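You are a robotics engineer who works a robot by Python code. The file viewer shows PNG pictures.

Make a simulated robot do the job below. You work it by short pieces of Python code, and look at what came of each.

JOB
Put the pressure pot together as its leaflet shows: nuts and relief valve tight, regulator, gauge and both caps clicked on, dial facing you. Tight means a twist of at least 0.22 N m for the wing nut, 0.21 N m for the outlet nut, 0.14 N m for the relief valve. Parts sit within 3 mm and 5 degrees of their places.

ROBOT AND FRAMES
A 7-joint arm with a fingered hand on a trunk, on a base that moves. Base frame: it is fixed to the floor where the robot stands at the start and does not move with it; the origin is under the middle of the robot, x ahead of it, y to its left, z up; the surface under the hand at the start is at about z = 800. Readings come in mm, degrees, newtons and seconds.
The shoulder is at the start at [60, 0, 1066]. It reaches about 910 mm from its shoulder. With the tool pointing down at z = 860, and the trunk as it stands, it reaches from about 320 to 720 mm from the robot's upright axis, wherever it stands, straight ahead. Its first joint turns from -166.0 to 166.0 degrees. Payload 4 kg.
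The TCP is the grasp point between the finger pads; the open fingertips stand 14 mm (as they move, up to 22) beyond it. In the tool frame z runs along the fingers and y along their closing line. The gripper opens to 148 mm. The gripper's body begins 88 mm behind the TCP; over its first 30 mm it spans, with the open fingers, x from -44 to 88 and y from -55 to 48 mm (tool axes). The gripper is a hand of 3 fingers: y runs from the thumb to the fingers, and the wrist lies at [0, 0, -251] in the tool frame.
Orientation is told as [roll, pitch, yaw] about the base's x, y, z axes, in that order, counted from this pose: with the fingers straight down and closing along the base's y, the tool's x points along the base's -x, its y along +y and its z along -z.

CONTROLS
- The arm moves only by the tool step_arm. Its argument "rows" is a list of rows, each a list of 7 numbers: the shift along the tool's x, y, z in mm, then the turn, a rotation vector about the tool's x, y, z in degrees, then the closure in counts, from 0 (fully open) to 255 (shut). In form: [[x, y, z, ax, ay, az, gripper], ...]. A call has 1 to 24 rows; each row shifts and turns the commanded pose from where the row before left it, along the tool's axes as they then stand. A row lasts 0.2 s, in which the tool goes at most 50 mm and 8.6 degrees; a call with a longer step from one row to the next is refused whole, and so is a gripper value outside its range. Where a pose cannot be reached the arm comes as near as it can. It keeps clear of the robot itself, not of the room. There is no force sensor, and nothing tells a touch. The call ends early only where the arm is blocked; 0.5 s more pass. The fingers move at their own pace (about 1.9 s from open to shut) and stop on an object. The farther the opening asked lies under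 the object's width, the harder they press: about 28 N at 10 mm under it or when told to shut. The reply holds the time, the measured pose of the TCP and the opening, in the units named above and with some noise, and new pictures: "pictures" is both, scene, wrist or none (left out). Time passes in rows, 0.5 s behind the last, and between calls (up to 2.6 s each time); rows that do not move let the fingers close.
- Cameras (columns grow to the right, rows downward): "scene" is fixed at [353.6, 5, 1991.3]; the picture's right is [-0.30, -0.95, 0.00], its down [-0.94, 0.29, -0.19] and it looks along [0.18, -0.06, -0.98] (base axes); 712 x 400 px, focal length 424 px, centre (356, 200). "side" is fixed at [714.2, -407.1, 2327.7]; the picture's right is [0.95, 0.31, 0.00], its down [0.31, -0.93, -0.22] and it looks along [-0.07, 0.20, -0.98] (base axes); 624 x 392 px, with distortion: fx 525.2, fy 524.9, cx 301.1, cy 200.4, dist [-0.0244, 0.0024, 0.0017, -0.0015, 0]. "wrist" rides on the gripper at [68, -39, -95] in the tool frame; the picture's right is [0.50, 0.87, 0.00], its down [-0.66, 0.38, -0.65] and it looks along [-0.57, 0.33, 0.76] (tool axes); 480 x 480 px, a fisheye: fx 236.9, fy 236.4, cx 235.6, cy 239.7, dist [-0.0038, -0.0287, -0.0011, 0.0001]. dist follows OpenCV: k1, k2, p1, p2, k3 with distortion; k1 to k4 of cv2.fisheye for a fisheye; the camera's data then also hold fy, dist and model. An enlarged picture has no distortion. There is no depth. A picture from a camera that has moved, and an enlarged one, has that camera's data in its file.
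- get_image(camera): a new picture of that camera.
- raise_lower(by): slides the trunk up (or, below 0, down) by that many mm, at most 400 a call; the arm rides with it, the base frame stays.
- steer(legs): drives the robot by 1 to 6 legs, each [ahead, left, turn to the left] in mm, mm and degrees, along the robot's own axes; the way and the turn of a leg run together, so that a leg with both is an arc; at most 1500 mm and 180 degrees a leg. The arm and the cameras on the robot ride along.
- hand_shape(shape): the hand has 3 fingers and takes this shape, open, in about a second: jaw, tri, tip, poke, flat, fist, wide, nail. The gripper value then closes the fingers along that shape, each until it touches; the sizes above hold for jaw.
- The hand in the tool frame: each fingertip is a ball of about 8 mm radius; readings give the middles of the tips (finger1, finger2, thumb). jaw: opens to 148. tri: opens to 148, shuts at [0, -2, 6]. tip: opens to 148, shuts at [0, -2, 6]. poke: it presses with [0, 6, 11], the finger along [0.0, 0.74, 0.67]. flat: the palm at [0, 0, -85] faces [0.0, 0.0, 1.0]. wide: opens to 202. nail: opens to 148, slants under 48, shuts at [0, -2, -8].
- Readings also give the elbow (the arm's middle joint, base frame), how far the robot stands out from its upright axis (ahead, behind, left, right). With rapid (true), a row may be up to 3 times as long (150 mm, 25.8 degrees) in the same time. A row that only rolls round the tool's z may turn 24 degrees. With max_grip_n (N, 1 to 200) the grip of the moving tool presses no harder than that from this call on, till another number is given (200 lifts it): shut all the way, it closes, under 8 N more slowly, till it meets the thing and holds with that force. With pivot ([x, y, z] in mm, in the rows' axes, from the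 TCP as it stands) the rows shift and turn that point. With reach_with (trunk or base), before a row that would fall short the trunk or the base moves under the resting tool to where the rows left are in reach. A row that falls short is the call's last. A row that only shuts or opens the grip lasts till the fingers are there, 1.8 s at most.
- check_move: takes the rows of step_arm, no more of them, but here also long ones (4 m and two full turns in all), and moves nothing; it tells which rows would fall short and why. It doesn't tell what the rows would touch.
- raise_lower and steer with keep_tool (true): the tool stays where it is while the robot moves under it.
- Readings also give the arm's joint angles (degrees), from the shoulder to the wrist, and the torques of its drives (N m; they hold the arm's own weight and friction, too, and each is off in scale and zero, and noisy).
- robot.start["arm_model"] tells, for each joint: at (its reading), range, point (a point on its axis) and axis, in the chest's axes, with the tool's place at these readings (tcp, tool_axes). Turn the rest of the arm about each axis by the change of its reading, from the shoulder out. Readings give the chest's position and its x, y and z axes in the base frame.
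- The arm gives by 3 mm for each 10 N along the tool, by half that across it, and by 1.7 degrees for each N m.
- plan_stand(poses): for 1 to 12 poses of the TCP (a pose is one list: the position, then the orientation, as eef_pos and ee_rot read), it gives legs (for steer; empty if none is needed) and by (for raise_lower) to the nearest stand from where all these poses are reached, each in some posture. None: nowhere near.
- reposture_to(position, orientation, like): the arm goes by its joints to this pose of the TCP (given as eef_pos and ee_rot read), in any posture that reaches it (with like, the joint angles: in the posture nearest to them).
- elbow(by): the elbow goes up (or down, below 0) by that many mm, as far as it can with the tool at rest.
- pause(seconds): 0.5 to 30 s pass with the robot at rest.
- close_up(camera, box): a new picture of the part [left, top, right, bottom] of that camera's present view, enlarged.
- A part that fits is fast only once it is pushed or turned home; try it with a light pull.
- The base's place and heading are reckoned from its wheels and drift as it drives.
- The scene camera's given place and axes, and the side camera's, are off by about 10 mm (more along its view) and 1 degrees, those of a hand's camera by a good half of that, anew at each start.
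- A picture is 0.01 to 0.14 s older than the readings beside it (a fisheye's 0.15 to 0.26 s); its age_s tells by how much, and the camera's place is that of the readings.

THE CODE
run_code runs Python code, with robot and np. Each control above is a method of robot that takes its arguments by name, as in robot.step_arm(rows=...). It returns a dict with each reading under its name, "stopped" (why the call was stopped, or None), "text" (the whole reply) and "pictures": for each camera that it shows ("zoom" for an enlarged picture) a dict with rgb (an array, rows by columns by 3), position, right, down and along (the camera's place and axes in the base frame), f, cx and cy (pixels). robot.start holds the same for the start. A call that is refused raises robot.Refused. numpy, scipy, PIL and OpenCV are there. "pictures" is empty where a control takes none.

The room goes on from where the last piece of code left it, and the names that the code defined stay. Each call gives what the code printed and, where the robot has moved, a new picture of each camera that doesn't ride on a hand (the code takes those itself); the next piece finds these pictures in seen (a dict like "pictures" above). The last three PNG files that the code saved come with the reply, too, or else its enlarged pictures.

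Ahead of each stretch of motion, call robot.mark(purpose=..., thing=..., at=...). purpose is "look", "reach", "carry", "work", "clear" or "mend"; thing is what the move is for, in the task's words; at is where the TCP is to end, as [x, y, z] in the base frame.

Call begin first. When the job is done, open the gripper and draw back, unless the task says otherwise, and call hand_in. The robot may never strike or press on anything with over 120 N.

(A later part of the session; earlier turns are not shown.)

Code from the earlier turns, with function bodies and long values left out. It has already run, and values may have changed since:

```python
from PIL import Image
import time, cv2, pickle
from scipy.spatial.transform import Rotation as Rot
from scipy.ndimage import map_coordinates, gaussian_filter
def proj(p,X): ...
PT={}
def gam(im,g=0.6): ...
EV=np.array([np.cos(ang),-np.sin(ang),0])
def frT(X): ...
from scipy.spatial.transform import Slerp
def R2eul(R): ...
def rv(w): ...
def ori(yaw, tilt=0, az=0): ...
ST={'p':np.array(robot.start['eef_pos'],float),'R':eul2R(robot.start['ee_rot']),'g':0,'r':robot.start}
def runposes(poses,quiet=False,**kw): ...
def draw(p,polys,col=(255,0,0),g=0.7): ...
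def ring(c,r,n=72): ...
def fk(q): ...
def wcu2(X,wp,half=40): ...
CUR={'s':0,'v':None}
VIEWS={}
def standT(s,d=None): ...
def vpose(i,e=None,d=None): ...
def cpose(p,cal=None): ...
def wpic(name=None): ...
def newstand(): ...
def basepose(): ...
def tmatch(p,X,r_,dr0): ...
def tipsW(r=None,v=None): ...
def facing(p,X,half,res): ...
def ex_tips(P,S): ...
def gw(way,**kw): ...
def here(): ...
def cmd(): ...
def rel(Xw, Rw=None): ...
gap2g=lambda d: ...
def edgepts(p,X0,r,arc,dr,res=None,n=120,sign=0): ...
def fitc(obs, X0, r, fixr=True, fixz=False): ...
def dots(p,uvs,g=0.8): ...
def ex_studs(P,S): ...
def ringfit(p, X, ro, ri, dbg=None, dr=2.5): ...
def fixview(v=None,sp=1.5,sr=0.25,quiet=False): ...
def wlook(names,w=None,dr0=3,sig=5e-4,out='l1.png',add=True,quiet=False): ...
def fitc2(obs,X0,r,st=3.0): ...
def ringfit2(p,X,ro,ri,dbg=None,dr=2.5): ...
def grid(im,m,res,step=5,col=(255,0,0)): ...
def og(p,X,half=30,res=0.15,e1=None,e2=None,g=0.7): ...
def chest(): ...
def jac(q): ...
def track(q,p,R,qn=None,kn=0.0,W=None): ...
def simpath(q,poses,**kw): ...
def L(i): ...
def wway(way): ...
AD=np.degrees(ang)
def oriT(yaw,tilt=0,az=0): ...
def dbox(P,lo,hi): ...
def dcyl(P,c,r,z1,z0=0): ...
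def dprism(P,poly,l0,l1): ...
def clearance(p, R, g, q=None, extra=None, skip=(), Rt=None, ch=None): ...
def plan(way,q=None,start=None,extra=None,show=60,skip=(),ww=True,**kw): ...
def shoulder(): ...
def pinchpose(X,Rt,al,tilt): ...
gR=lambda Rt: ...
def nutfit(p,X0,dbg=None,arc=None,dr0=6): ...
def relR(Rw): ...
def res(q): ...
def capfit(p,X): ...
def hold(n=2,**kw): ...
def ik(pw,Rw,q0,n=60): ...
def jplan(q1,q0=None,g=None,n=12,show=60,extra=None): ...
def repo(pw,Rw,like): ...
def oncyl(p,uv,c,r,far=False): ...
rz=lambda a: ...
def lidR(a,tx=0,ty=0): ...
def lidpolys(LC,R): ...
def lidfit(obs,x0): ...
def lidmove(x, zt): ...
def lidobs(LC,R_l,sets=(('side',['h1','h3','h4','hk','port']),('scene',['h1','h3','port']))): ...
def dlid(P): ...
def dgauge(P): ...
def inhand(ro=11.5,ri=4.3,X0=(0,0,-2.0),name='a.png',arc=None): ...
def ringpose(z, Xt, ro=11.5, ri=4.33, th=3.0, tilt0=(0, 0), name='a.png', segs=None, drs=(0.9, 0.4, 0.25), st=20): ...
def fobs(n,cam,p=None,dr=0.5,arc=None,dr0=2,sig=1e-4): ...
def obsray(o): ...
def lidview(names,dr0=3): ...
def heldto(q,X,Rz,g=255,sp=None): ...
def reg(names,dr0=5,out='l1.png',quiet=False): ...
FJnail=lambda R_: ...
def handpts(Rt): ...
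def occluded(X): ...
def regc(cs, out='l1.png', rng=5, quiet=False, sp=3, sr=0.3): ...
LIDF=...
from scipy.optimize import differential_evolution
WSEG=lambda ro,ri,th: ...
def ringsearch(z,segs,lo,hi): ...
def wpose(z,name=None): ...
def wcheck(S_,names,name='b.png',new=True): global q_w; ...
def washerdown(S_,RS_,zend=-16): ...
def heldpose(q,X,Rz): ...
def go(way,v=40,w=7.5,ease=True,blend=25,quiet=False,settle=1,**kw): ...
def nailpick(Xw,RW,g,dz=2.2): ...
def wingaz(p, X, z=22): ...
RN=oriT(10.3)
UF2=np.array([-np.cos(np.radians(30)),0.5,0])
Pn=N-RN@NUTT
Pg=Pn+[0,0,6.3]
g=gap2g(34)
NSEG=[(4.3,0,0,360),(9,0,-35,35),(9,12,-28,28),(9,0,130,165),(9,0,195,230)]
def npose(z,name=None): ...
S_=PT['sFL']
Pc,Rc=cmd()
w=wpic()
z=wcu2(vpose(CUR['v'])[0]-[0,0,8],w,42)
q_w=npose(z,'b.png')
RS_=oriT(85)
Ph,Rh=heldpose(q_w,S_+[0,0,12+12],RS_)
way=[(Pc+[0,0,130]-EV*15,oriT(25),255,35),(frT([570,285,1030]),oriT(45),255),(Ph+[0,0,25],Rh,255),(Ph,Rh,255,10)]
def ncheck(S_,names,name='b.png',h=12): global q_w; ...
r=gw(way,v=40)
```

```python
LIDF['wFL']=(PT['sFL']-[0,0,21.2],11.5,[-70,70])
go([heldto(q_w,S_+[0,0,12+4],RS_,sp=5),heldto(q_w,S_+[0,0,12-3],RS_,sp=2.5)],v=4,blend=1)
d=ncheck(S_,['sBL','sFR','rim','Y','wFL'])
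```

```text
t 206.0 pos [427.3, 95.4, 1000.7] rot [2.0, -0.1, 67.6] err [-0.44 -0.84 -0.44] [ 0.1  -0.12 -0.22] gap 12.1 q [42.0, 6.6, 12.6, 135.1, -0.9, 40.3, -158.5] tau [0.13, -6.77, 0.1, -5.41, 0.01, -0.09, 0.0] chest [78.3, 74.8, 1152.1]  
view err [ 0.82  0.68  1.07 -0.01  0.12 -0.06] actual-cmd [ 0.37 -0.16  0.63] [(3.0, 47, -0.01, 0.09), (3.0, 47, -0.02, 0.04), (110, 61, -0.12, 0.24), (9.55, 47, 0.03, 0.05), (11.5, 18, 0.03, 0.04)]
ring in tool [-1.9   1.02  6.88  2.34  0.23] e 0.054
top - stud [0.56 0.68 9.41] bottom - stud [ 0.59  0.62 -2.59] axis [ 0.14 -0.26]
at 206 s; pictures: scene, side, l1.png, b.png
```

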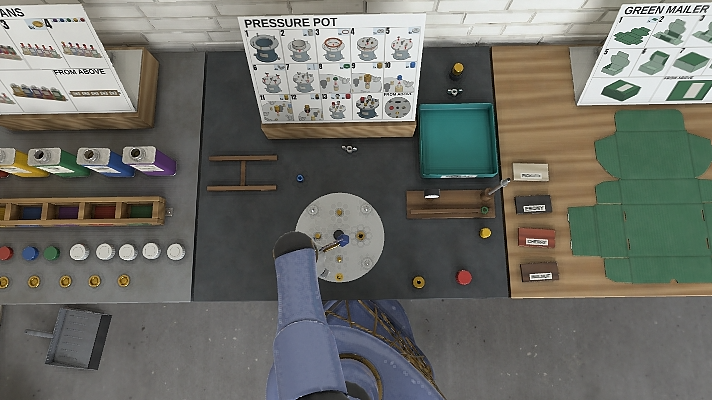

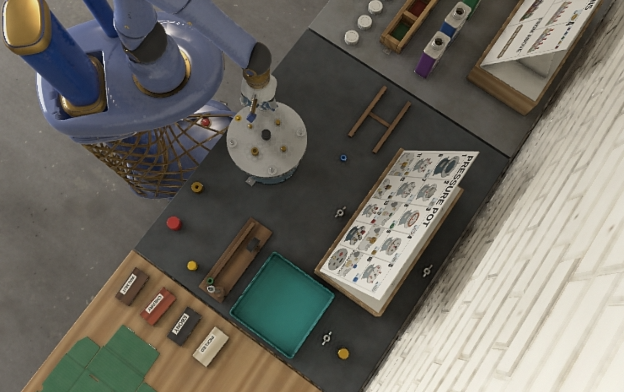

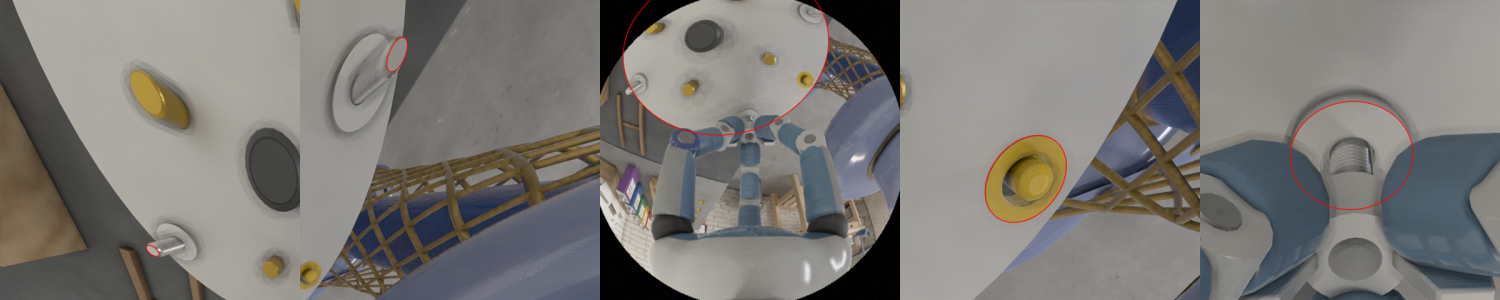

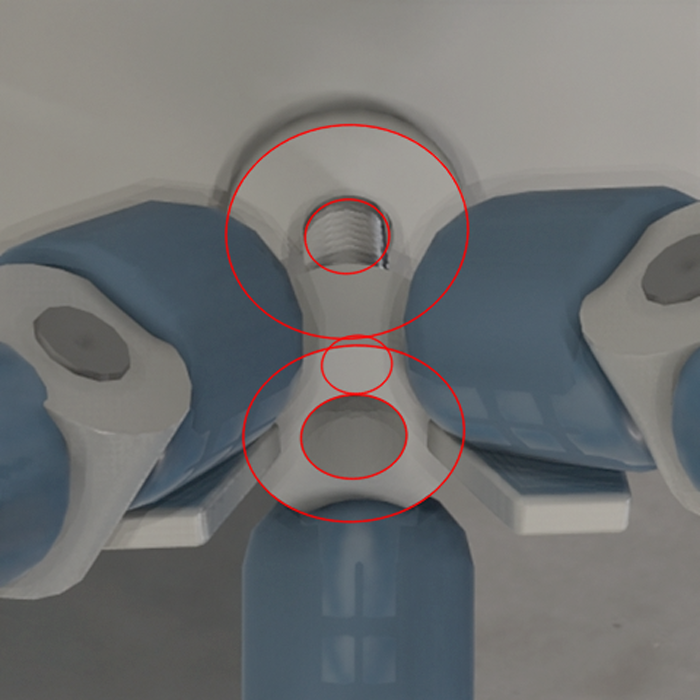

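```python
p0=ST['p']-np.array([0.45,0.45,0]); z0=-2.6
for k in range(1,6):
    r=runposes([(p0-[0,0,4*k-2],ST['R'],255),(p0-[0,0,4*k],ST['R'],255)]); e=np.array(r['eef_pos'])-ST['p']; print('bottom cmd',z0-4*k,r['fingertips'])
    if e[2]>1.2 or r['joint torques'][3]>-3.9 or k==4: break
hold(1); d=ncheck(S_,['sBL','sFR','rim','Y','wFL'])
```

```text
t 206.8 pos [427.5, 95.6, 996.9] rot [1.9, -0.3, 67.6] err [ 0.21 -0.19 -0.24] [ 0.24 -0.29 -0.22] gap 12.2 q [42.0, 7.0, 12.5, 135.4, -1.0, 39.6, -158.5] tau [-0.05, -7.37, 0.24, -5.16, 0.0, 0.01, 0.0] chest [78.4, 74.8, 1152.1]  
bottom cmd -6.6 [[12.3, 6.4, 6.1], [-13.8, 8.0, 6.3], [-0.4, -12.5, 5.8]]
t 207.5 pos [426.5, 96.4, 992.3] rot [2.0, -0.1, 67.6] err [-0.79  0.61 -0.84] [ 0.1  -0.12 -0.22] gap 12.2 q [41.9, 7.6, 12.5, 135.6, -1.3, 38.8, -158.2] tau [0.21, -7.11, 0.15, -5.2, -0.01, -0.06, -0.03] chest [78.4, 74.8, 1152.1]  
bottom cmd -10.6 [[12.3, 6.4, 6.1], [-13.8, 8.0, 6.3], [-0.4, -12.5, 5.8]]
t 208.3 pos [427.5, 94.8, 988.2] rot [2.0, -0.1, 67.6] err [ 0.21 -0.99 -0.94] [ 0.1  -0.12 -0.22] gap 12.0 q [41.8, 8.2, 12.4, 135.9, -1.5, 37.8, -158.0] tau [0.09, -7.56, 0.57, -5.08, 0.3, 0.18, -0.06] chest [78.5, 74.6, 1152.1]  
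bottom cmd -14.6 [[12.3, 6.4, 6.1], [-13.8, 8.0, 6.3], [0.4, -14.0, 6.1]]
t 209.1 pos [426.8, 96.4, 987.7] rot [1.9, -0.1, 67.8] err [-0.49  0.61  2.56] [ 0.06 -0.21 -0.02] gap 12.9 q [41.8, 8.5, 12.4, 135.9, -1.6, 37.5, -158.0] tau [0.21, -4.99, 0.34, -3.61, 0.04, -0.14, 0.0] chest [78.0, 74.8, 1152.2]  
bottom cmd -18.6 [[11.5, 7.3, 6.3], [-13.2, 8.2, 5.5], [0.2, -13.1, 4.3]]
t 209.4 pos [426.8, 96.3, 987.6] rot [1.9, -0.1, 67.8] err [-0.49  0.51  2.46] [ 0.06 -0.21 -0.02] gap 12.9 q [41.9, 8.5, 12.4, 135.9, -1.6, 37.5, -158.1] tau [0.37, -5.39, 0.24, -3.45, 0.13, -0.13, -0.03] chest [78.0, 74.7, 1152.2]  
view err [ 0.66 -0.94 -0.3   0.15 -0.03 -0.22] actual-cmd [ 0.17 -0.43  2.16] [(3.0, 47, -0.0, 0.06), (110, 55, -0.14, 0.31), (9.55, 47, 0.05, 0.05), (11.5, 13, 0.06, 0.09)]
ring in tool [-2.41  1.16  6.44  1.84  0.18] e 0.071
top - stud [ 0.01  0.49 -4.6 ] bottom - stud [  0.     0.51 -16.6 ] axis [-0.05  0.1 ]
at 209 s; pictures: scene, side, l1.png, b.png
```

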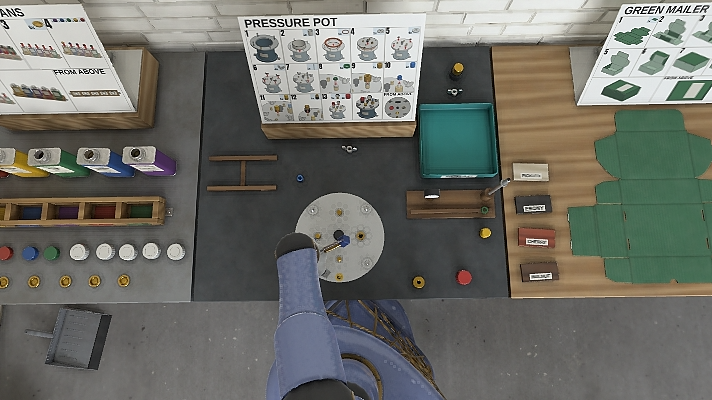

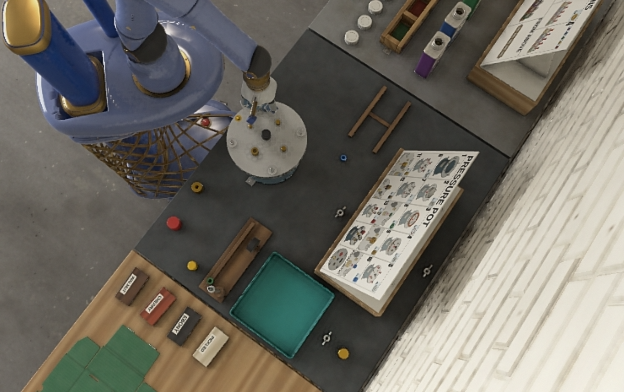

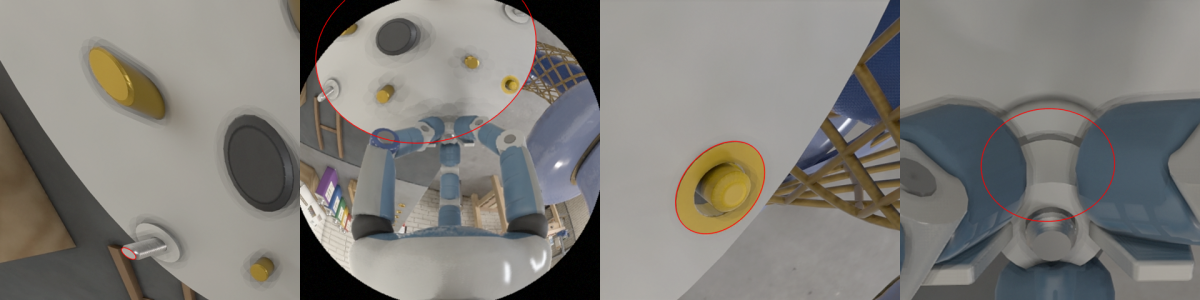

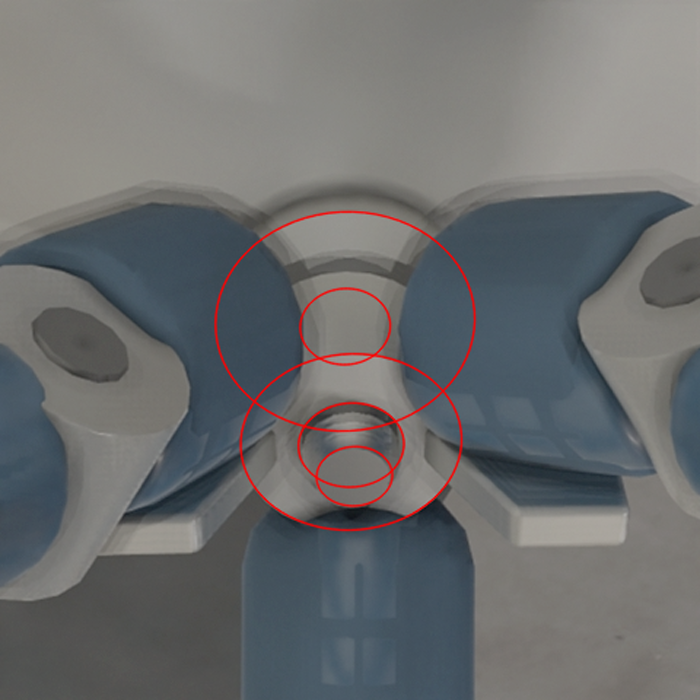

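```python
def turn(deg,dz=0.,ax=None,step=8.,g=None,ease=True,settle=1,quiet=False,**kw):
    # clockwise (seen from above) by deg about the upright axis ax (odometry frame), sinking by dz
    ax=np.array(AX if ax is None else ax,float); e=1.0 if ease and abs(deg)>2*step else 0.; T=abs(deg)/step; n=max(1,int(np.ceil(T+e))); tot=T+e; u=np.arange(1,n+1)*tot/n
    s=(np.where(u<1,u*u/2,np.where(u>tot-1,T-(tot-u)**2/2,u-.5)) if e else u)/T; s[-1]=1; p0,R0_,g0=ST['p'].copy(),ST['R'].copy(),ST['g']; ax[2]=p0[2]; ps=[]
    for t in s:
        Rz=rv([0,0,-deg*t]); ps.append((ax+Rz@(p0-ax)-[0,0,dz*t],Rz@p0R(R0_),g0 if g is None else g))
    if step>8.5: kw['rapid']=True
    return runposes(ps+[ps[-1]]*settle,quiet,**kw)
p0R=lambda R:R
def wingang(z,X):
    return wingaz(z,X)
AX=(rel(S_)+ST['p']+ST['R']@q_w[:3])/2
robot.mark(purpose='work',thing='wing nut',at=[float(v) for v in cmd()[0]-[0,0,4]])
r=turn(120,0.3,step=12); print(r['fingertips'])
d=ncheck(S_,['sBL','sFR','sBR','P','rim','Y','wFL'])
```

```text
t 212.0 pos [424.9, 98.7, 986.1] rot [2.0, -0.3, -51.9] err [ 0.35 -0.56  1.26] [-0.31 -0.15  0.28] gap 12.4 q [28.4, 6.0, -1.4, 139.2, 2.3, 33.1, -42.0] tau [-0.89, -5.39, 0.67, -2.77, 0.49, 0.38, 0.0] chest [78.2, 74.5, 1152.2]  
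[[10.6, 6.9, 4.8], [-13.1, 8.1, 6.4], [0.4, -13.9, 6.4]]
view err [ 3.58 -4.15 -2.66 -0.07 -0.33  0.26] actual-cmd [ 3.93 -4.71 -1.4 ] [(3.0, 47, 0.0, 0.15), (110, 85, 0.11, 0.55), (9.55, 47, -0.17, 0.17), (11.5, 11, -0.09, 0.21)]
ring in tool [-2.94  0.67  6.67  1.97  0.24] e 0.07
top - stud [ 3.99 -4.87 -8.7 ] bottom - stud [  4.07  -4.89 -20.7 ] axis [ 0.39 -0.09]
at 212 s; pictures: scene, side, l1.png, b.png
```

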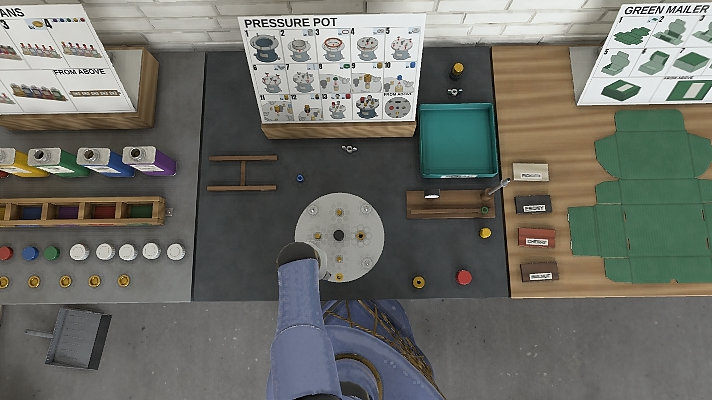

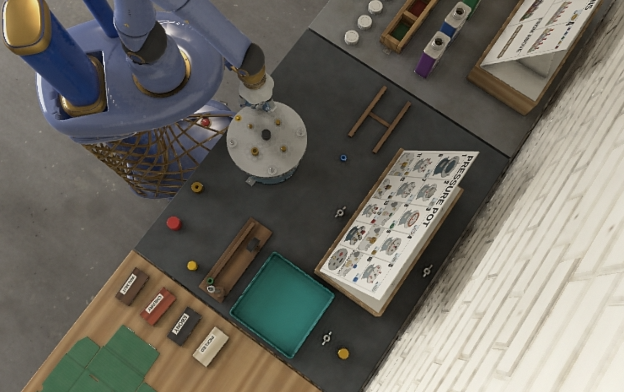

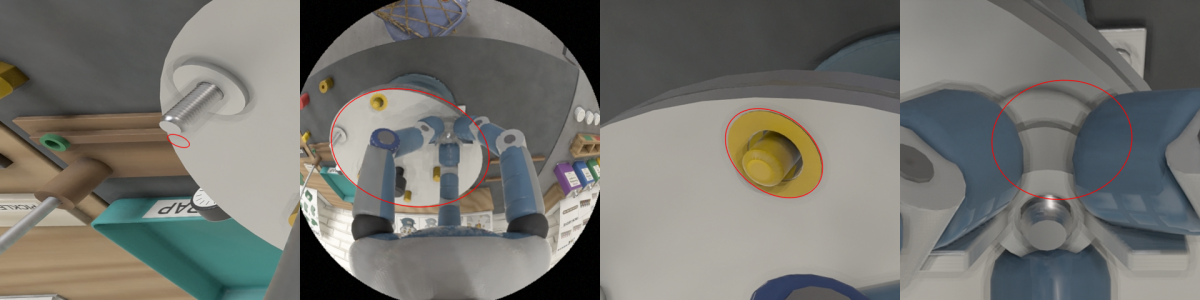

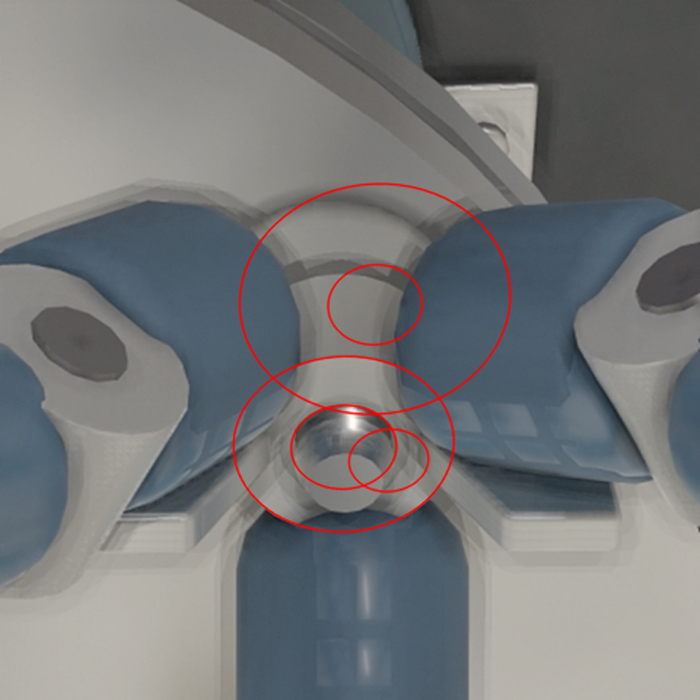

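```python
def coax(z,segs,X0,h0,hr=(3,10),name=None,rng=3.):
    # upright coaxial circles: segs=(r, dz, moves with h, a0, a1); fits the axis point X and the sinking h
    o,Rc=cpose(z); f=gaussian_filter(np.asarray(z['rgb']).astype(float),(1.3,1.3,0)); gy,gx=np.gradient(f,axis=(0,1)); a0=np.arctan2(*(o-X0)[1::-1])
    T=[a0+np.radians(np.linspace(s[3],s[4],max(12,int((s[4]-s[3])/7)))) for s in segs]; cat=lambda k:np.concatenate([[s[k]]*len(t) for s,t in zip(segs,T)]); rr,dz,mv=cat(0),cat(1),cat(2); t=np.concatenate(T)
    U=np.stack([np.cos(t),np.sin(t),0*t],1); Tn=np.stack([-np.sin(t),np.cos(t),0*t],1)
    def pj(X): c=(X-o)@Rc; return np.stack([z['f']*c[:,0]/c[:,2]+z['cx'],z['f']*c[:,1]/c[:,2]+z['cy']],1)
    def pts(q): return X0+q[:3]+U*rr[:,None]+np.outer(dz-mv*q[3],[0,0,1])
    def sc(q):
        X=pts(q); uv=pj(X); tg=pj(X+0.01*Tn)-uv; tg/=np.linalg.norm(tg,axis=1)[:,None]; c=[uv[:,1],uv[:,0]]
        g=np.stack([map_coordinates(gx[...,j],c,order=1)*tg[:,1]-map_coordinates(gy[...,j],c,order=1)*tg[:,0] for j in range(3)],1)
        return -np.sqrt(np.minimum(np.linalg.norm(g,axis=1),12)).sum()+1.0*q[2]**2
    q=differential_evolution(sc,[(-rng,rng)]*3+[hr],popsize=25,maxiter=80,tol=5e-4,seed=1,polish=False).x
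    if name: Image.fromarray(cv2.resize(dots(z,[pj(pts(q))]),(600,600),interpolation=cv2.INTER_CUBIC)).save(name)
    return X0+q[:3],q[3]
WN=[(3,0,0,0,355),(4.3,0,1,-100,100),(9,0,1,-22,22),(9,-12,1,-18,18),(11.5,-21.2,0,-22,22),(11.5,-24.2,0,-18,18),(9,0,1,115,140),(9,0,1,220,245)]
def nutdepth(S_,name='b.png',new=True):
    if new: wpic()
    VIEWS[CUR['v']]['e']=np.array([0.5,0,0,0,0,0.]); z=wcu2(S_-[0,0,10],CUR['w'],42); X,h=coax(z,WN,S_,5,name=name); print('stud in view',(X-S_).round(2),'stands out',round(h,2),'gap to washer',round(9.2-h,2)); return X,h
X,h=nutdepth(S_,new=False)
```

```text
stud in view [ 1.09 -0.72 -1.57] stands out 4.69 gap to washer 4.51
at 212 s; pictures: b.png
```

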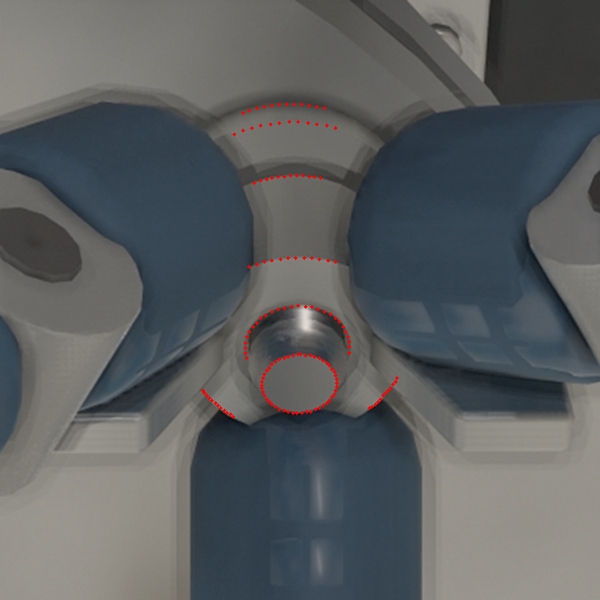

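```python
r=turn(200,0.0,step=16); print(r['fingertips'])
X,h=nutdepth(S_)
```

```text
t 215.2 pos [427.4, 96.2, 986.5] rot [2.1, 0.0, 108.2] err [-1.43 -0.41  1.66] [0.03 0.03 0.38] gap 13.9 q [4.7, 9.7, -25.5, 135.6, 5.7, 37.8, 155.4] tau [-0.68, -6.25, 0.28, -5.11, 0.92, -0.53, 0.0] chest [78.0, 74.5, 1152.2]  
[[11.4, 6.9, 5.5], [-13.0, 9.0, 5.7], [-0.4, -13.3, 5.3]]
stud in view [-1.54  0.53 -0.31] stands out 5.31 gap to washer 3.89
at 215 s; pictures: scene, side, b.png
```

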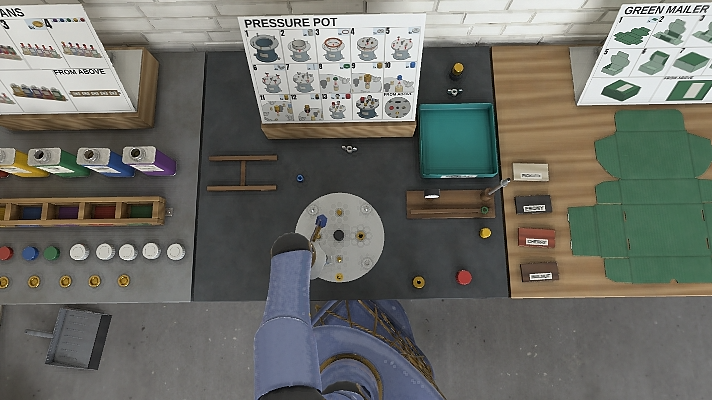

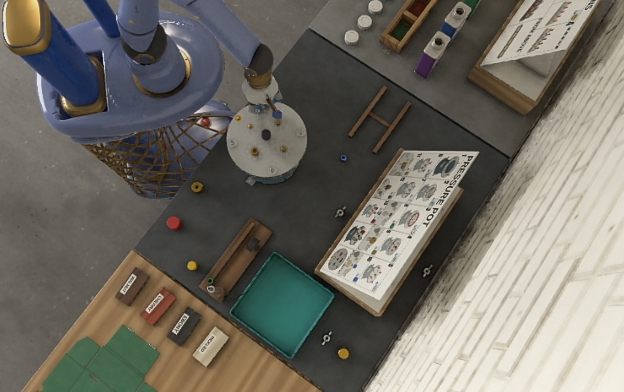

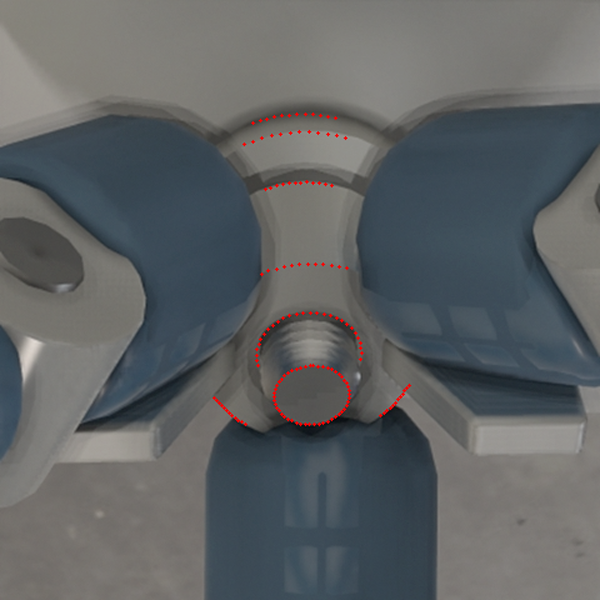

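```python
def yawT(R): return R2eul(standT(CUR['s'])[0]@R)[2]+AD
def rollposes(p0,R0_,p1,deg,g,step=23.5,R1=None):
    # roll about the upright by deg (counter-clockwise positive), easing in and out; R1: level start orientation to blend to
    T=abs(deg)/step; e=1.0 if T>1.5 else 0.; n=max(1,int(np.ceil(T+e))); tot=T+e; u=np.arange(1,n+1)*tot/n
    s=(np.where(u<1,u*u/2,np.where(u>tot-1,T-(tot-u)**2/2,u-.5)) if e else u)/T; s[-1]=1
    sl=Slerp([0,1],Rot.from_matrix(np.array([R0_,R0_ if R1 is None else R1])))
    return [(p0+(p1-p0)*t,rv([0,0,deg*t])@sl([t]).as_matrix()[0],g) for t in s]
def level(R):
    x=R[:,0]; return ori(np.degrees(np.arctan2(-x[1],-x[0])))
def regrip(back,p1,gap=48,n=12):
    p0,R0_=ST['p'].copy(),ST['R'].copy(); g=gap2g(gap); R1=level(R0_); tilt=abs(R0_[2,2])<0.99999
    r=runposes([(p0,R0_,g)],quiet=True); assert r['finger_gap']>gap-5,r['finger_gap']
    ps=rollposes(p0,R0_,np.array(p1,float),back,g,R1=R1); runposes(ps+[(ps[-1][0],ps[-1][1],255)],max_grip_n=n,**({'rapid':True} if tilt else {})); print(ST['r']['fingertips'])
def stroke(deg,pitch=1.25,step=23.5,settle=1,quiet=False):
    p0=ST['p'].copy(); ps=rollposes(p0,ST['R'].copy(),p0-[0,0,pitch*deg/360],-deg,ST['g'],step); return runposes(ps+[ps[-1]]*settle,quiet)
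def nutz(h): return 985.5-h-1.6+6-0.5
regrip(300,[AX[0],AX[1],nutz(5.3)])
r=stroke(300); print(r['fingertips'])
X,h=nutdepth(S_)
```

```text
t 221.1 pos [426.2, 100.1, 983.7] rot [0.1, -0.1, 47.8] err [-0.72  1.79 -0.4 ] [ 0.14  0.01 -0.02] gap 14.0 q [36.9, 7.7, 8.5, 137.6, -1.7, 34.8, -137.0] tau [0.57, -6.66, -0.47, -5.37, -0.2, -0.22, 0.0] chest [78.2, 74.9, 1152.1]  
[[14.3, 8.1, 6.2], [-10.9, 5.9, 7.3], [0.3, -18.7, 6.0]]
t 224.3 pos [426.3, 98.1, 982.0] rot [0.0, 0.1, 107.6] err [-0.62 -0.21 -1.06] [-0.1  -0.03 -0.22] gap 14.6 q [6.0, 8.3, -24.0, 137.9, 5.8, 34.6, 155.8] tau [0.05, -7.13, -0.37, -7.16, 0.13, -0.88, -0.01] chest [77.9, 75.8, 1150.8]  
[[13.5, 8.0, 5.1], [-10.1, 7.2, 5.2], [0.1, -14.1, 4.7]]
stud in view [ 0.47 -0.26 -0.9 ] stands out 6.42 gap to washer 2.78
at 224 s; pictures: scene, side, b.png
```

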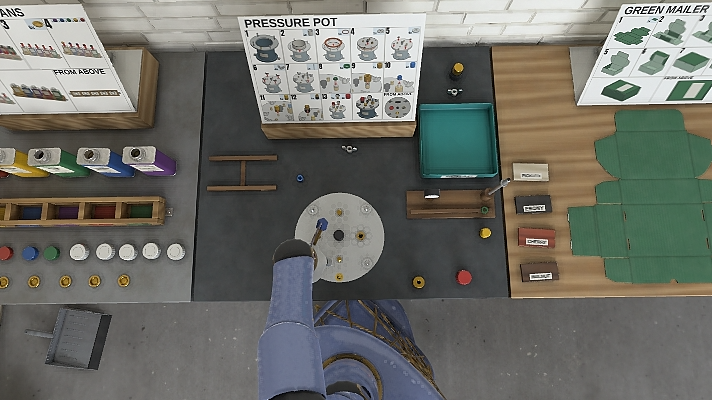

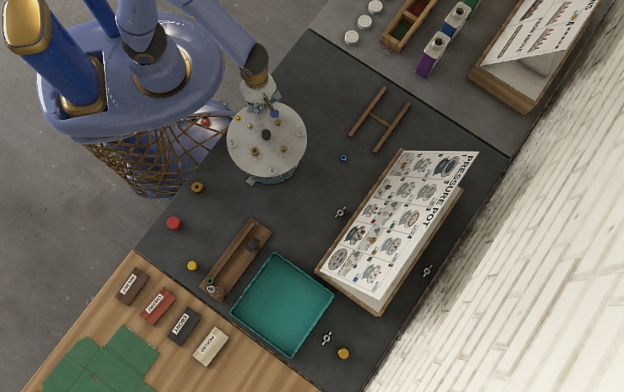

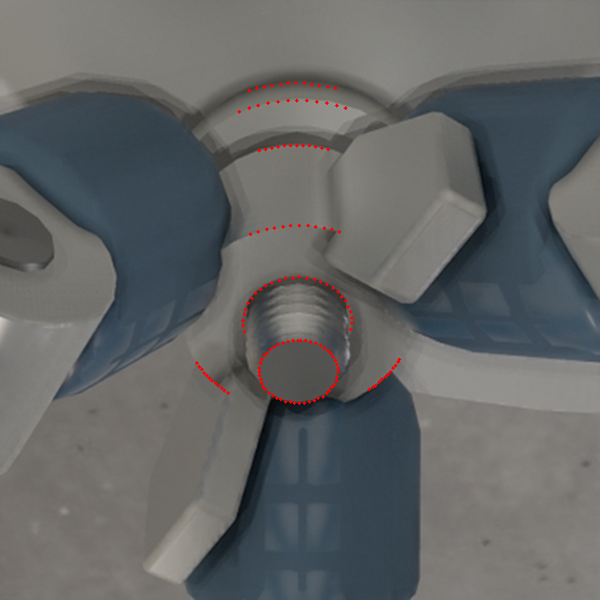

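```python
for k in range(2):
    regrip(300,[AX[0],AX[1],nutz(h)])
    r=stroke(300); print(r['fingertips'])
    X,h=nutdepth(S_)
    if abs(r['joint torques'][6])>0.12: break
```

```text
t 230.6 pos [427.1, 98.5, 984.3] rot [0.1, 0.0, 47.8] err [0.18 0.19 1.32] [ 0.07  0.07 -0.02] gap 13.6 q [38.4, 7.8, 10.1, 137.6, -2.3, 34.9, -136.4] tau [0.61, -6.2, -0.39, -3.92, -0.28, 0.48, -0.01] chest [78.3, 75.9, 1150.8]  
[[15.1, 8.5, 6.5], [-12.1, 5.2, 7.1], [0.0, -17.4, 6.3]]
t 233.9 pos [425.4, 97.9, 982.5] rot [0.3, 0.0, 108.0] err [-1.52 -0.41  0.56] [-0.09  0.29  0.18] gap 12.6 q [1.8, 8.9, -28.5, 137.8, 7.3, 34.9, 153.9] tau [0.09, -7.05, -0.65, -7.57, 0.12, -1.18, -0.02] chest [77.8, 75.7, 1150.8]  
[[11.3, 7.3, 6.2], [-9.2, 5.7, 7.2], [0.2, -15.1, 5.1]]
stud in view [-0.07 -0.12  0.4 ] stands out 7.44 gap to washer 1.76
t 240.2 pos [426.6, 99.3, 981.5] rot [0.2, 0.0, 47.8] err [-0.32  0.99 -0.46] [ 0.13  0.15 -0.02] gap 21.9 q [36.2, 8.1, 7.7, 137.6, -1.8, 34.6, -136.9] tau [0.07, -7.29, 0.3, -5.13, 0.1, 0.0, 0.0] chest [78.2, 75.6, 1150.8]  
[[19.9, 10.3, 5.8], [-12.3, 7.2, 6.4], [0.4, -19.3, 6.0]]
t 243.4 pos [429.0, 98.2, 980.4] rot [-0.1, -0.1, 107.5] err [ 2.08 -0.11 -0.51] [ 0.13 -0.06 -0.32] gap 18.2 q [4.0, 9.0, -26.4, 137.7, 7.2, 34.4, 154.3] tau [-0.45, -7.11, -0.48, -4.07, 0.35, 0.75, -0.04] chest [79.4, 75.0, 1149.4]  
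[[14.9, 7.1, 4.3], [-11.5, 6.1, 5.3], [-0.3, -12.7, 4.1]]
stud in view [ 0.53  0.52 -0.63] stands out 8.51 gap to washer 0.69
at 243 s; pictures: scene, side, b.png
```

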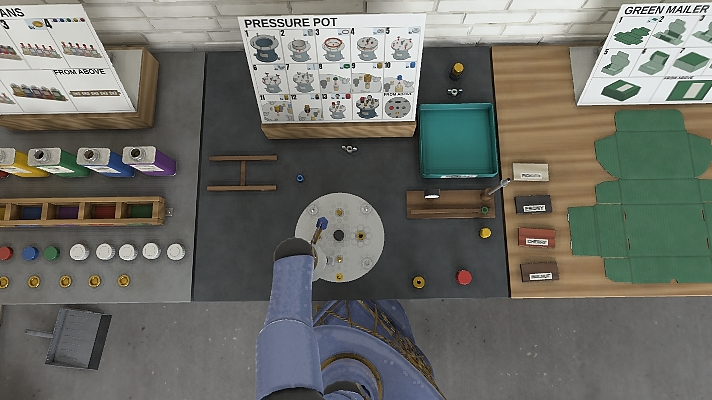

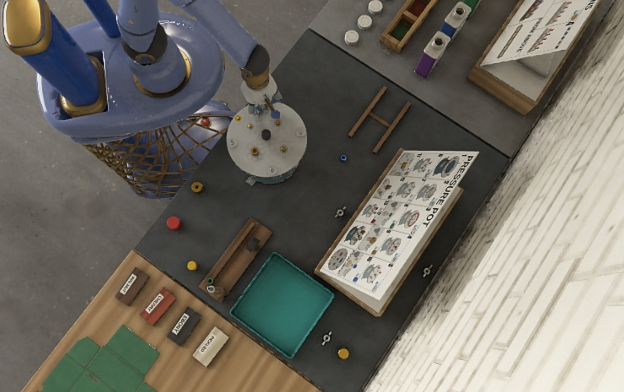

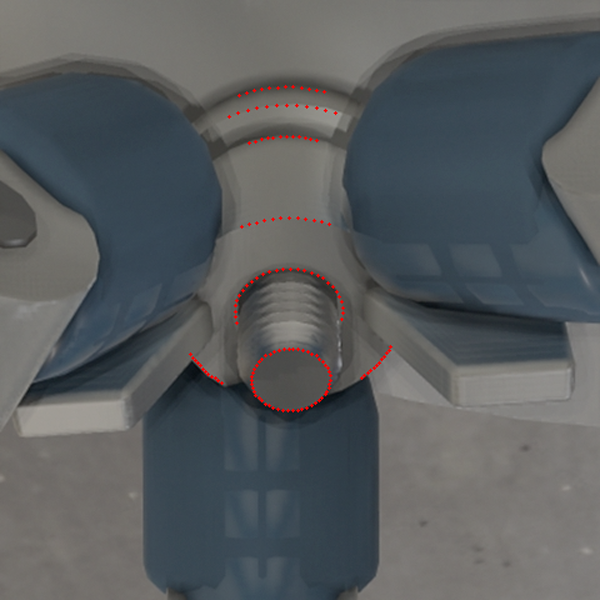

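```python
regrip(300,[AX[0],AX[1],nutz(h)],n=18)
TT=[]
def tighten(first,goal=0.36,maxdeg=300,step=20,pitch=1.25):
    tot=0; d=first
    while tot+d<=maxdeg+1e-6:
        r=stroke(d,pitch,settle=0,quiet=True); tot+=d; t=r['joint torques'][6]+0.02; TT.append((tot,t))
        print(tot,'tau',r['joint torques'],'yaw err',round((r['ee_rot'][2]-R2eul(ST['R'])[2]+180)%360-180,2),'q7',r['joint angles'][6],r['fingertips'])
        if abs(t)>=goal: return True
        d=step if abs(t)<0.08 else 8 if abs(t)<0.25 else 5
    return False
ok=tighten(140)
hold(1); X,h=nutdepth(S_)
```

```text
t 249.8 pos [426.5, 99.1, 980.4] rot [-0.1, 0.0, 47.9] err [-0.42  0.79 -0.49] [-0.07 -0.07  0.08] gap 16.5 q [38.0, 8.1, 9.6, 137.8, -2.4, 34.2, -136.4] tau [-0.07, -6.68, 0.37, -5.15, 0.17, -0.2, -0.01] chest [78.9, 74.9, 1149.4]  
[[12.3, 8.7, 6.5], [-13.8, 8.4, 5.3], [0.2, -15.2, 6.1]]
140 tau [0.34, -7.55, -0.09, -4.24, 0.3, 0.7, -0.02] yaw err -0.22 q7 -0.3 [[11.0, 6.3, 5.1], [-10.4, 8.4, 5.2], [-0.1, -13.9, 6.6]]
160 tau [-0.33, -6.84, 0.06, -4.04, 0.38, 0.99, 0.02] yaw err -0.32 q7 19.3 [[11.0, 6.3, 5.1], [-10.4, 8.4, 5.2], [-0.1, -13.9, 6.6]]
180 tau [-0.28, -7.13, -0.02, -3.54, 0.52, 0.87, 0.02] yaw err -0.22 q7 37.5 [[11.0, 6.3, 5.1], [-10.4, 8.4, 5.2], [-0.2, -14.7, 5.2]]
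200 tau [-1.31, -6.41, 1.06, -4.01, 0.96, 0.78, 0.02] yaw err -0.32 q7 57.5 [[11.1, 6.1, 4.1], [-10.8, 8.0, 3.7], [-0.2, -14.7, 5.2]]
220 tau [-1.41, -6.78, 1.22, -3.82, 1.05, 0.59, 0.08] yaw err -0.12 q7 76.7 [[10.4, 4.9, 5.3], [-10.8, 8.0, 3.7], [-0.2, -14.7, 5.2]]
228 tau [-1.62, -6.98, 1.09, -4.55, 1.09, 0.86, -0.01] yaw err -0.22 q7 83.6 [[10.4, 4.9, 5.3], [-11.0, 6.8, 4.4], [-0.2, -14.7, 5.2]]
248 tau [-2.2, -6.43, 1.73, -4.26, 1.41, 0.73, 0.07] yaw err -0.42 q7 103.2 [[10.4, 4.9, 5.3], [-10.7, 7.9, 3.3], [-0.2, -14.7, 5.2]]
256 tau [-2.24, -7.42, 1.9, -4.63, 1.6, 0.64, 0.09] yaw err -0.22 q7 110.9 [[10.4, 4.9, 5.3], [-10.7, 7.9, 3.3], [-0.1, -13.0, 5.1]]
264 tau [-1.55, -7.13, 1.68, -4.64, 1.5, 0.85, 0.06] yaw err -0.12 q7 118.1 [[10.4, 4.9, 5.3], [-10.2, 6.6, 3.8], [0.1, -13.9, 4.9]]
272 tau [-2.38, -7.2, 1.57, -4.94, 1.45, 0.73, 0.0] yaw err -0.22 q7 125.8 [[10.4, 4.9, 5.3], [-10.2, 6.6, 3.8], [0.1, -13.9, 4.9]]
292 tau [-2.97, -7.67, 2.8, -4.92, 1.95, 0.59, 0.12] yaw err -0.22 q7 146.3 [[10.2, 4.0, 4.4], [-9.5, 6.2, 3.6], [-0.1, -11.9, 4.9]]
300 tau [-2.56, -7.48, 1.86, -6.55, 1.85, 0.06, 0.1] yaw err 0.08 q7 153.7 [[10.2, 4.0, 4.4], [-9.5, 6.2, 3.6], [-0.7, -12.0, 4.2]]
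t 259.2 pos [426.9, 95.2, 978.9] rot [0.3, -0.1, 107.9] err [-0.02 -3.11 -0.95] [0.   0.32 0.08] gap 14.3 q [4.1, 9.4, -26.5, 137.7, 7.3, 34.4, 153.7] tau [-2.17, -7.53, 2.1, -6.28, 1.84, 0.04, 0.12] chest [79.3, 74.5, 1150.3]  
stud in view [ 0.31 -0.69 -0.33] stands out 9.47 gap to washer -0.27
at 259 s; pictures: scene, side, b.png
```

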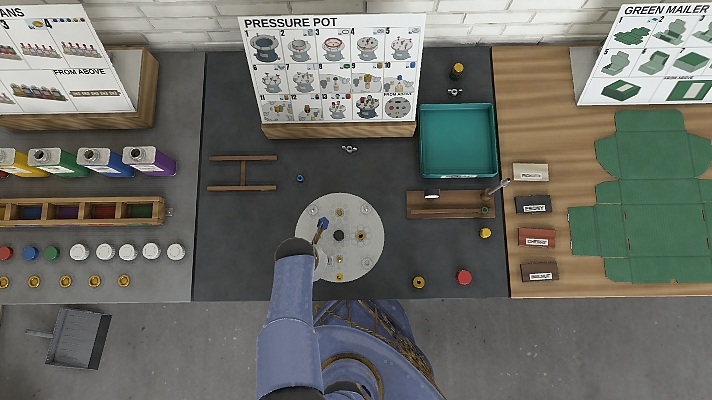

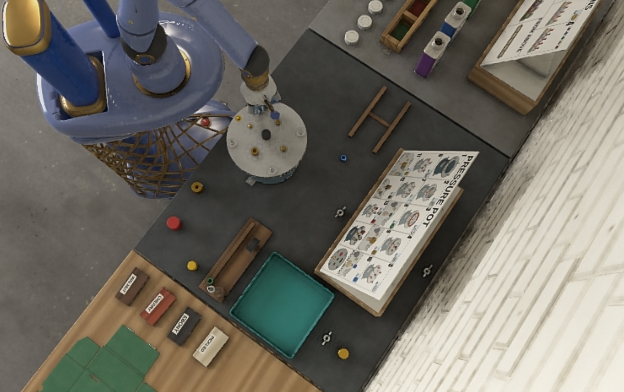

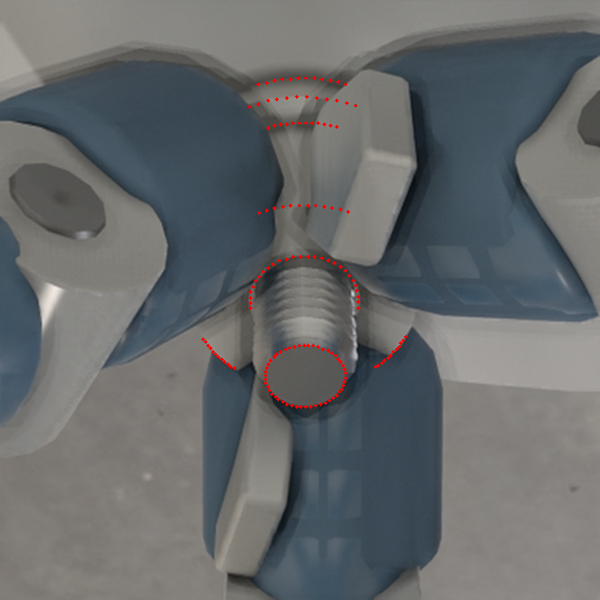

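```python
def wingfit(z,X,h,name=None):
    # azimuth (table) of the wings from their top edges; X stud tip in this view
    f=gaussian_filter(np.asarray(z['rgb']).astype(float),(1.2,1.2,0)); best=[]; C=X+[0,0,10-h]
    for a in np.arange(0,180,1.):
        u=frT([np.cos(np.radians(a)),np.sin(np.radians(a)),0]); n=np.cross([0,0,1],u); s=np.concatenate([np.linspace(14.5,20,8),-np.linspace(14.5,20,8)])
        val=lambda o:np.stack([map_coordinates(f[...,j],proj(z,C+s[:,None]*u+o*n)[:,::-1].T,order=1) for j in range(3)],1)
        v0=val(0); warm=np.clip(v0[:,0]-v0[:,2],-10,3).mean()
        best.append((np.sqrt(np.linalg.norm(val(1.0)-val(3.0),axis=1)).mean()+np.sqrt(np.linalg.norm(val(-1.0)-val(-3.0),axis=1)).mean()-np.sqrt(np.linalg.norm(val(-.9)-val(.9),axis=1)).mean()+0.3*warm,a))
    a=max(best)[1]
    if name:
        u=frT([np.cos(np.radians(a)),np.sin(np.radians(a)),0]); n=np.cross([0,0,1],u)
        Image.fromarray(cv2.resize(draw(z,[[C+sg*(u*r_+n*o) for r_,o in((13.5,2),(21,2),(21,-2),(13.5,-2),(13.5,2))] for sg in(1,-1)]),(600,600),interpolation=cv2.INTER_CUBIC)).save(name)
    return a
r=runposes([(ST['p'].copy(),ST['R'].copy(),gap2g(48))]*2); print(r['fingertips'])
X,h=nutdepth(S_,name='a.png'); z=wcu2(S_-[0,0,4],CUR['w'],60); psi=wingfit(z,X,h,'b.png'); print('wings',psi,'hand yaw',yawT(ST['R']))
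```

```text
t 260.8 pos [427.2, 97.9, 978.5] rot [0.2, -0.1, 108.0] err [ 0.28 -0.41 -1.35] [0.03 0.22 0.18] gap 48.5 q [3.9, 9.3, -26.4, 137.6, 7.4, 34.4, 153.8] tau [0.39, -6.7, -0.58, -4.92, -0.02, -0.03, -0.02] chest [80.0, 74.6, 1150.0]  
[[28.0, 16.3, 5.8], [-29.6, 15.2, 5.9], [-0.3, -31.6, 6.4]]
stud in view [ 0.56 -1.01 -0.24] stands out 9.21 gap to washer -0.01
wings 140.0 hand yaw 125.0957038298081
at 261 s; pictures: scene, side, a.png, b.png
```

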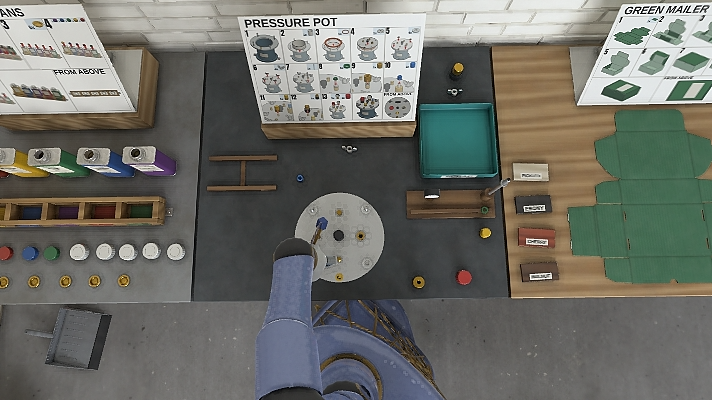

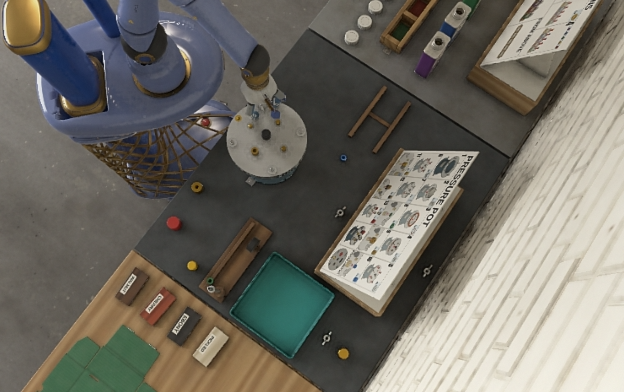

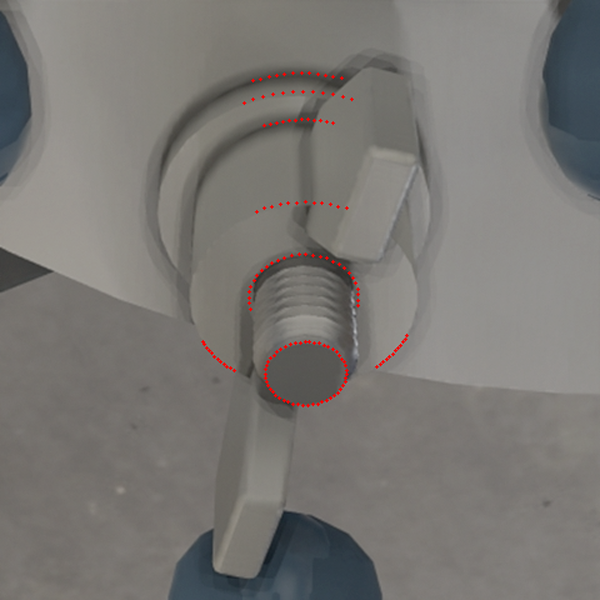

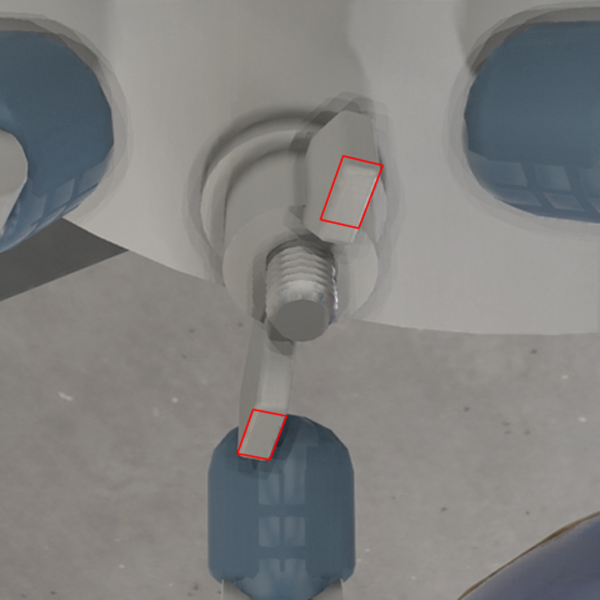

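```python
RC_=22.
def couple_in(back,zt=985.):
    p0,R0_=ST['p'].copy(),ST['R'].copy(); ps=rollposes(p0,R0_,np.array([AX[0],AX[1],zt]),back,ST['g']); p1,R1,g=ps[-1]
    p2=p1+R1@(UF2*RC_/2); g2=gR(RC_)
    r=runposes(ps+[((p1+p2)/2,R1,(g+g2)/2),(p2,R1,g2),(p2,R1,g2)],max_grip_n=200); print(r['fingertips'])
def cturn(deg,step=12,settle=0):
    ax=np.array([AX[0],AX[1],ST['p'][2]]); n=max(1,int(np.ceil(deg/step))); p0,R0_=ST['p'].copy(),ST['R'].copy(); ps=[]
    for t in np.arange(1,n+1)/n: Rz=rv([0,0,-deg*t]); ps.append((ax+Rz@(p0-ax),Rz@R0_,ST['g']))
    return runposes(ps+[ps[-1]]*settle,True)
def twist(r):
    # twist about the stud from the wrist drives (clockwise positive), with the side force's share taken out
    q=np.array(r['joint angles']); t=np.array(r['joint torques'])-[0,0,0,0,0,0,-0.02]; p,R,pts,ax=fk(q); cp,cR=chest(); S=cR.T@(np.array([AX[0],AX[1],980.])-cp); up=cR.T@[0,0,1.]
    A=np.array([[ax[i]@np.cross(S-pts[i],e)/1000 for e in (cR.T@[1,0,0],cR.T@[0,1,0])]+[-ax[i]@up] for i in (4,5,6)]); x=np.linalg.solve(A,t[4:]); return x[2],x[:2]
def ctighten(first,goal=0.34,maxdeg=280):
    tot=0; d=first
    while tot+d<=maxdeg+1e-6:
        r=cturn(d); tot+=d; t,F=twist(r)
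        print(tot,'twist',round(t,3),'F',F.round(1),'tau7',r['joint torques'][6],'yaw err',round((r['ee_rot'][2]-R2eul(ST['R'])[2]+180)%360-180,2),'q7',r['joint angles'][6],r['fingertips'])
        if t>=goal or np.linalg.norm(F)>25: return tot
        d=15 if t<0.25 else 8
    return tot
couple_in(310)
tot=ctighten(30,maxdeg=75); hold(1)
w=wpic(); z=wcu2(S_-[0,0,4],w,60); VIEWS[CUR['v']]['e']=np.array([0,0.8,0.2,0,0,0]); psi=wingfit(z,S_,9.3,'b.png'); print('wings',psi,'finger line',(yawT(ST['R'])+120)%180)
```

```text
t 264.9 pos [427.3, 109.5, 983.9] rot [0.1, 0.2, 57.7] err [-0.04  0.19 -1.1 ] [-0.12  0.19 -0.12] gap 28.2 q [36.6, 7.8, 10.4, 137.3, -2.5, 35.3, -144.0] tau [0.49, -6.72, 0.05, -5.09, 0.07, -0.03, -0.02] chest [80.0, 74.6, 1150.0]  
[[16.9, 10.3, 5.7], [-15.7, 9.0, 4.6], [0.2, -19.1, 5.6]]
30 twist 0.003 F [-0.4  0.3] tau7 -0.01 yaw err -0.12 q7 -115.0 [[20.7, 10.5, 7.0], [-19.0, 10.8, 6.0], [0.1, -22.0, 6.2]]
45 twist 0.118 F [-1.1 -0.7] tau7 0.1 yaw err 0.48 q7 -101.7 [[22.1, 11.1, 7.0], [-19.0, 10.8, 6.0], [0.0, -22.4, 5.0]]
60 twist 0.274 F [-4.7  1. ] tau7 0.29 yaw err 0.28 q7 -87.4 [[20.5, 11.1, 5.9], [-19.0, 10.8, 6.0], [0.2, -22.4, 6.4]]
68 twist 0.232 F [-1.7  1. ] tau7 0.23 yaw err 0.28 q7 -79.9 [[20.4, 10.7, 5.7], [-19.0, 10.8, 6.0], [0.2, -22.4, 6.4]]
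t 269.0 pos [439.0, 102.2, 984.9] rot [-0.2, 0.0, -9.9] err [ 1.73  0.16 -0.1 ] [-0.2   0.03  0.28] gap 28.1 q [29.4, 9.0, 1.4, 135.5, -0.5, 35.7, -79.7] tau [0.49, -7.67, -0.66, -4.83, 0.09, 0.25, 0.2] chest [80.1, 74.7, 1150.0]  
wings 91.0 finger line 127.0957038298081
at 270 s; pictures: scene, side, b.png
```

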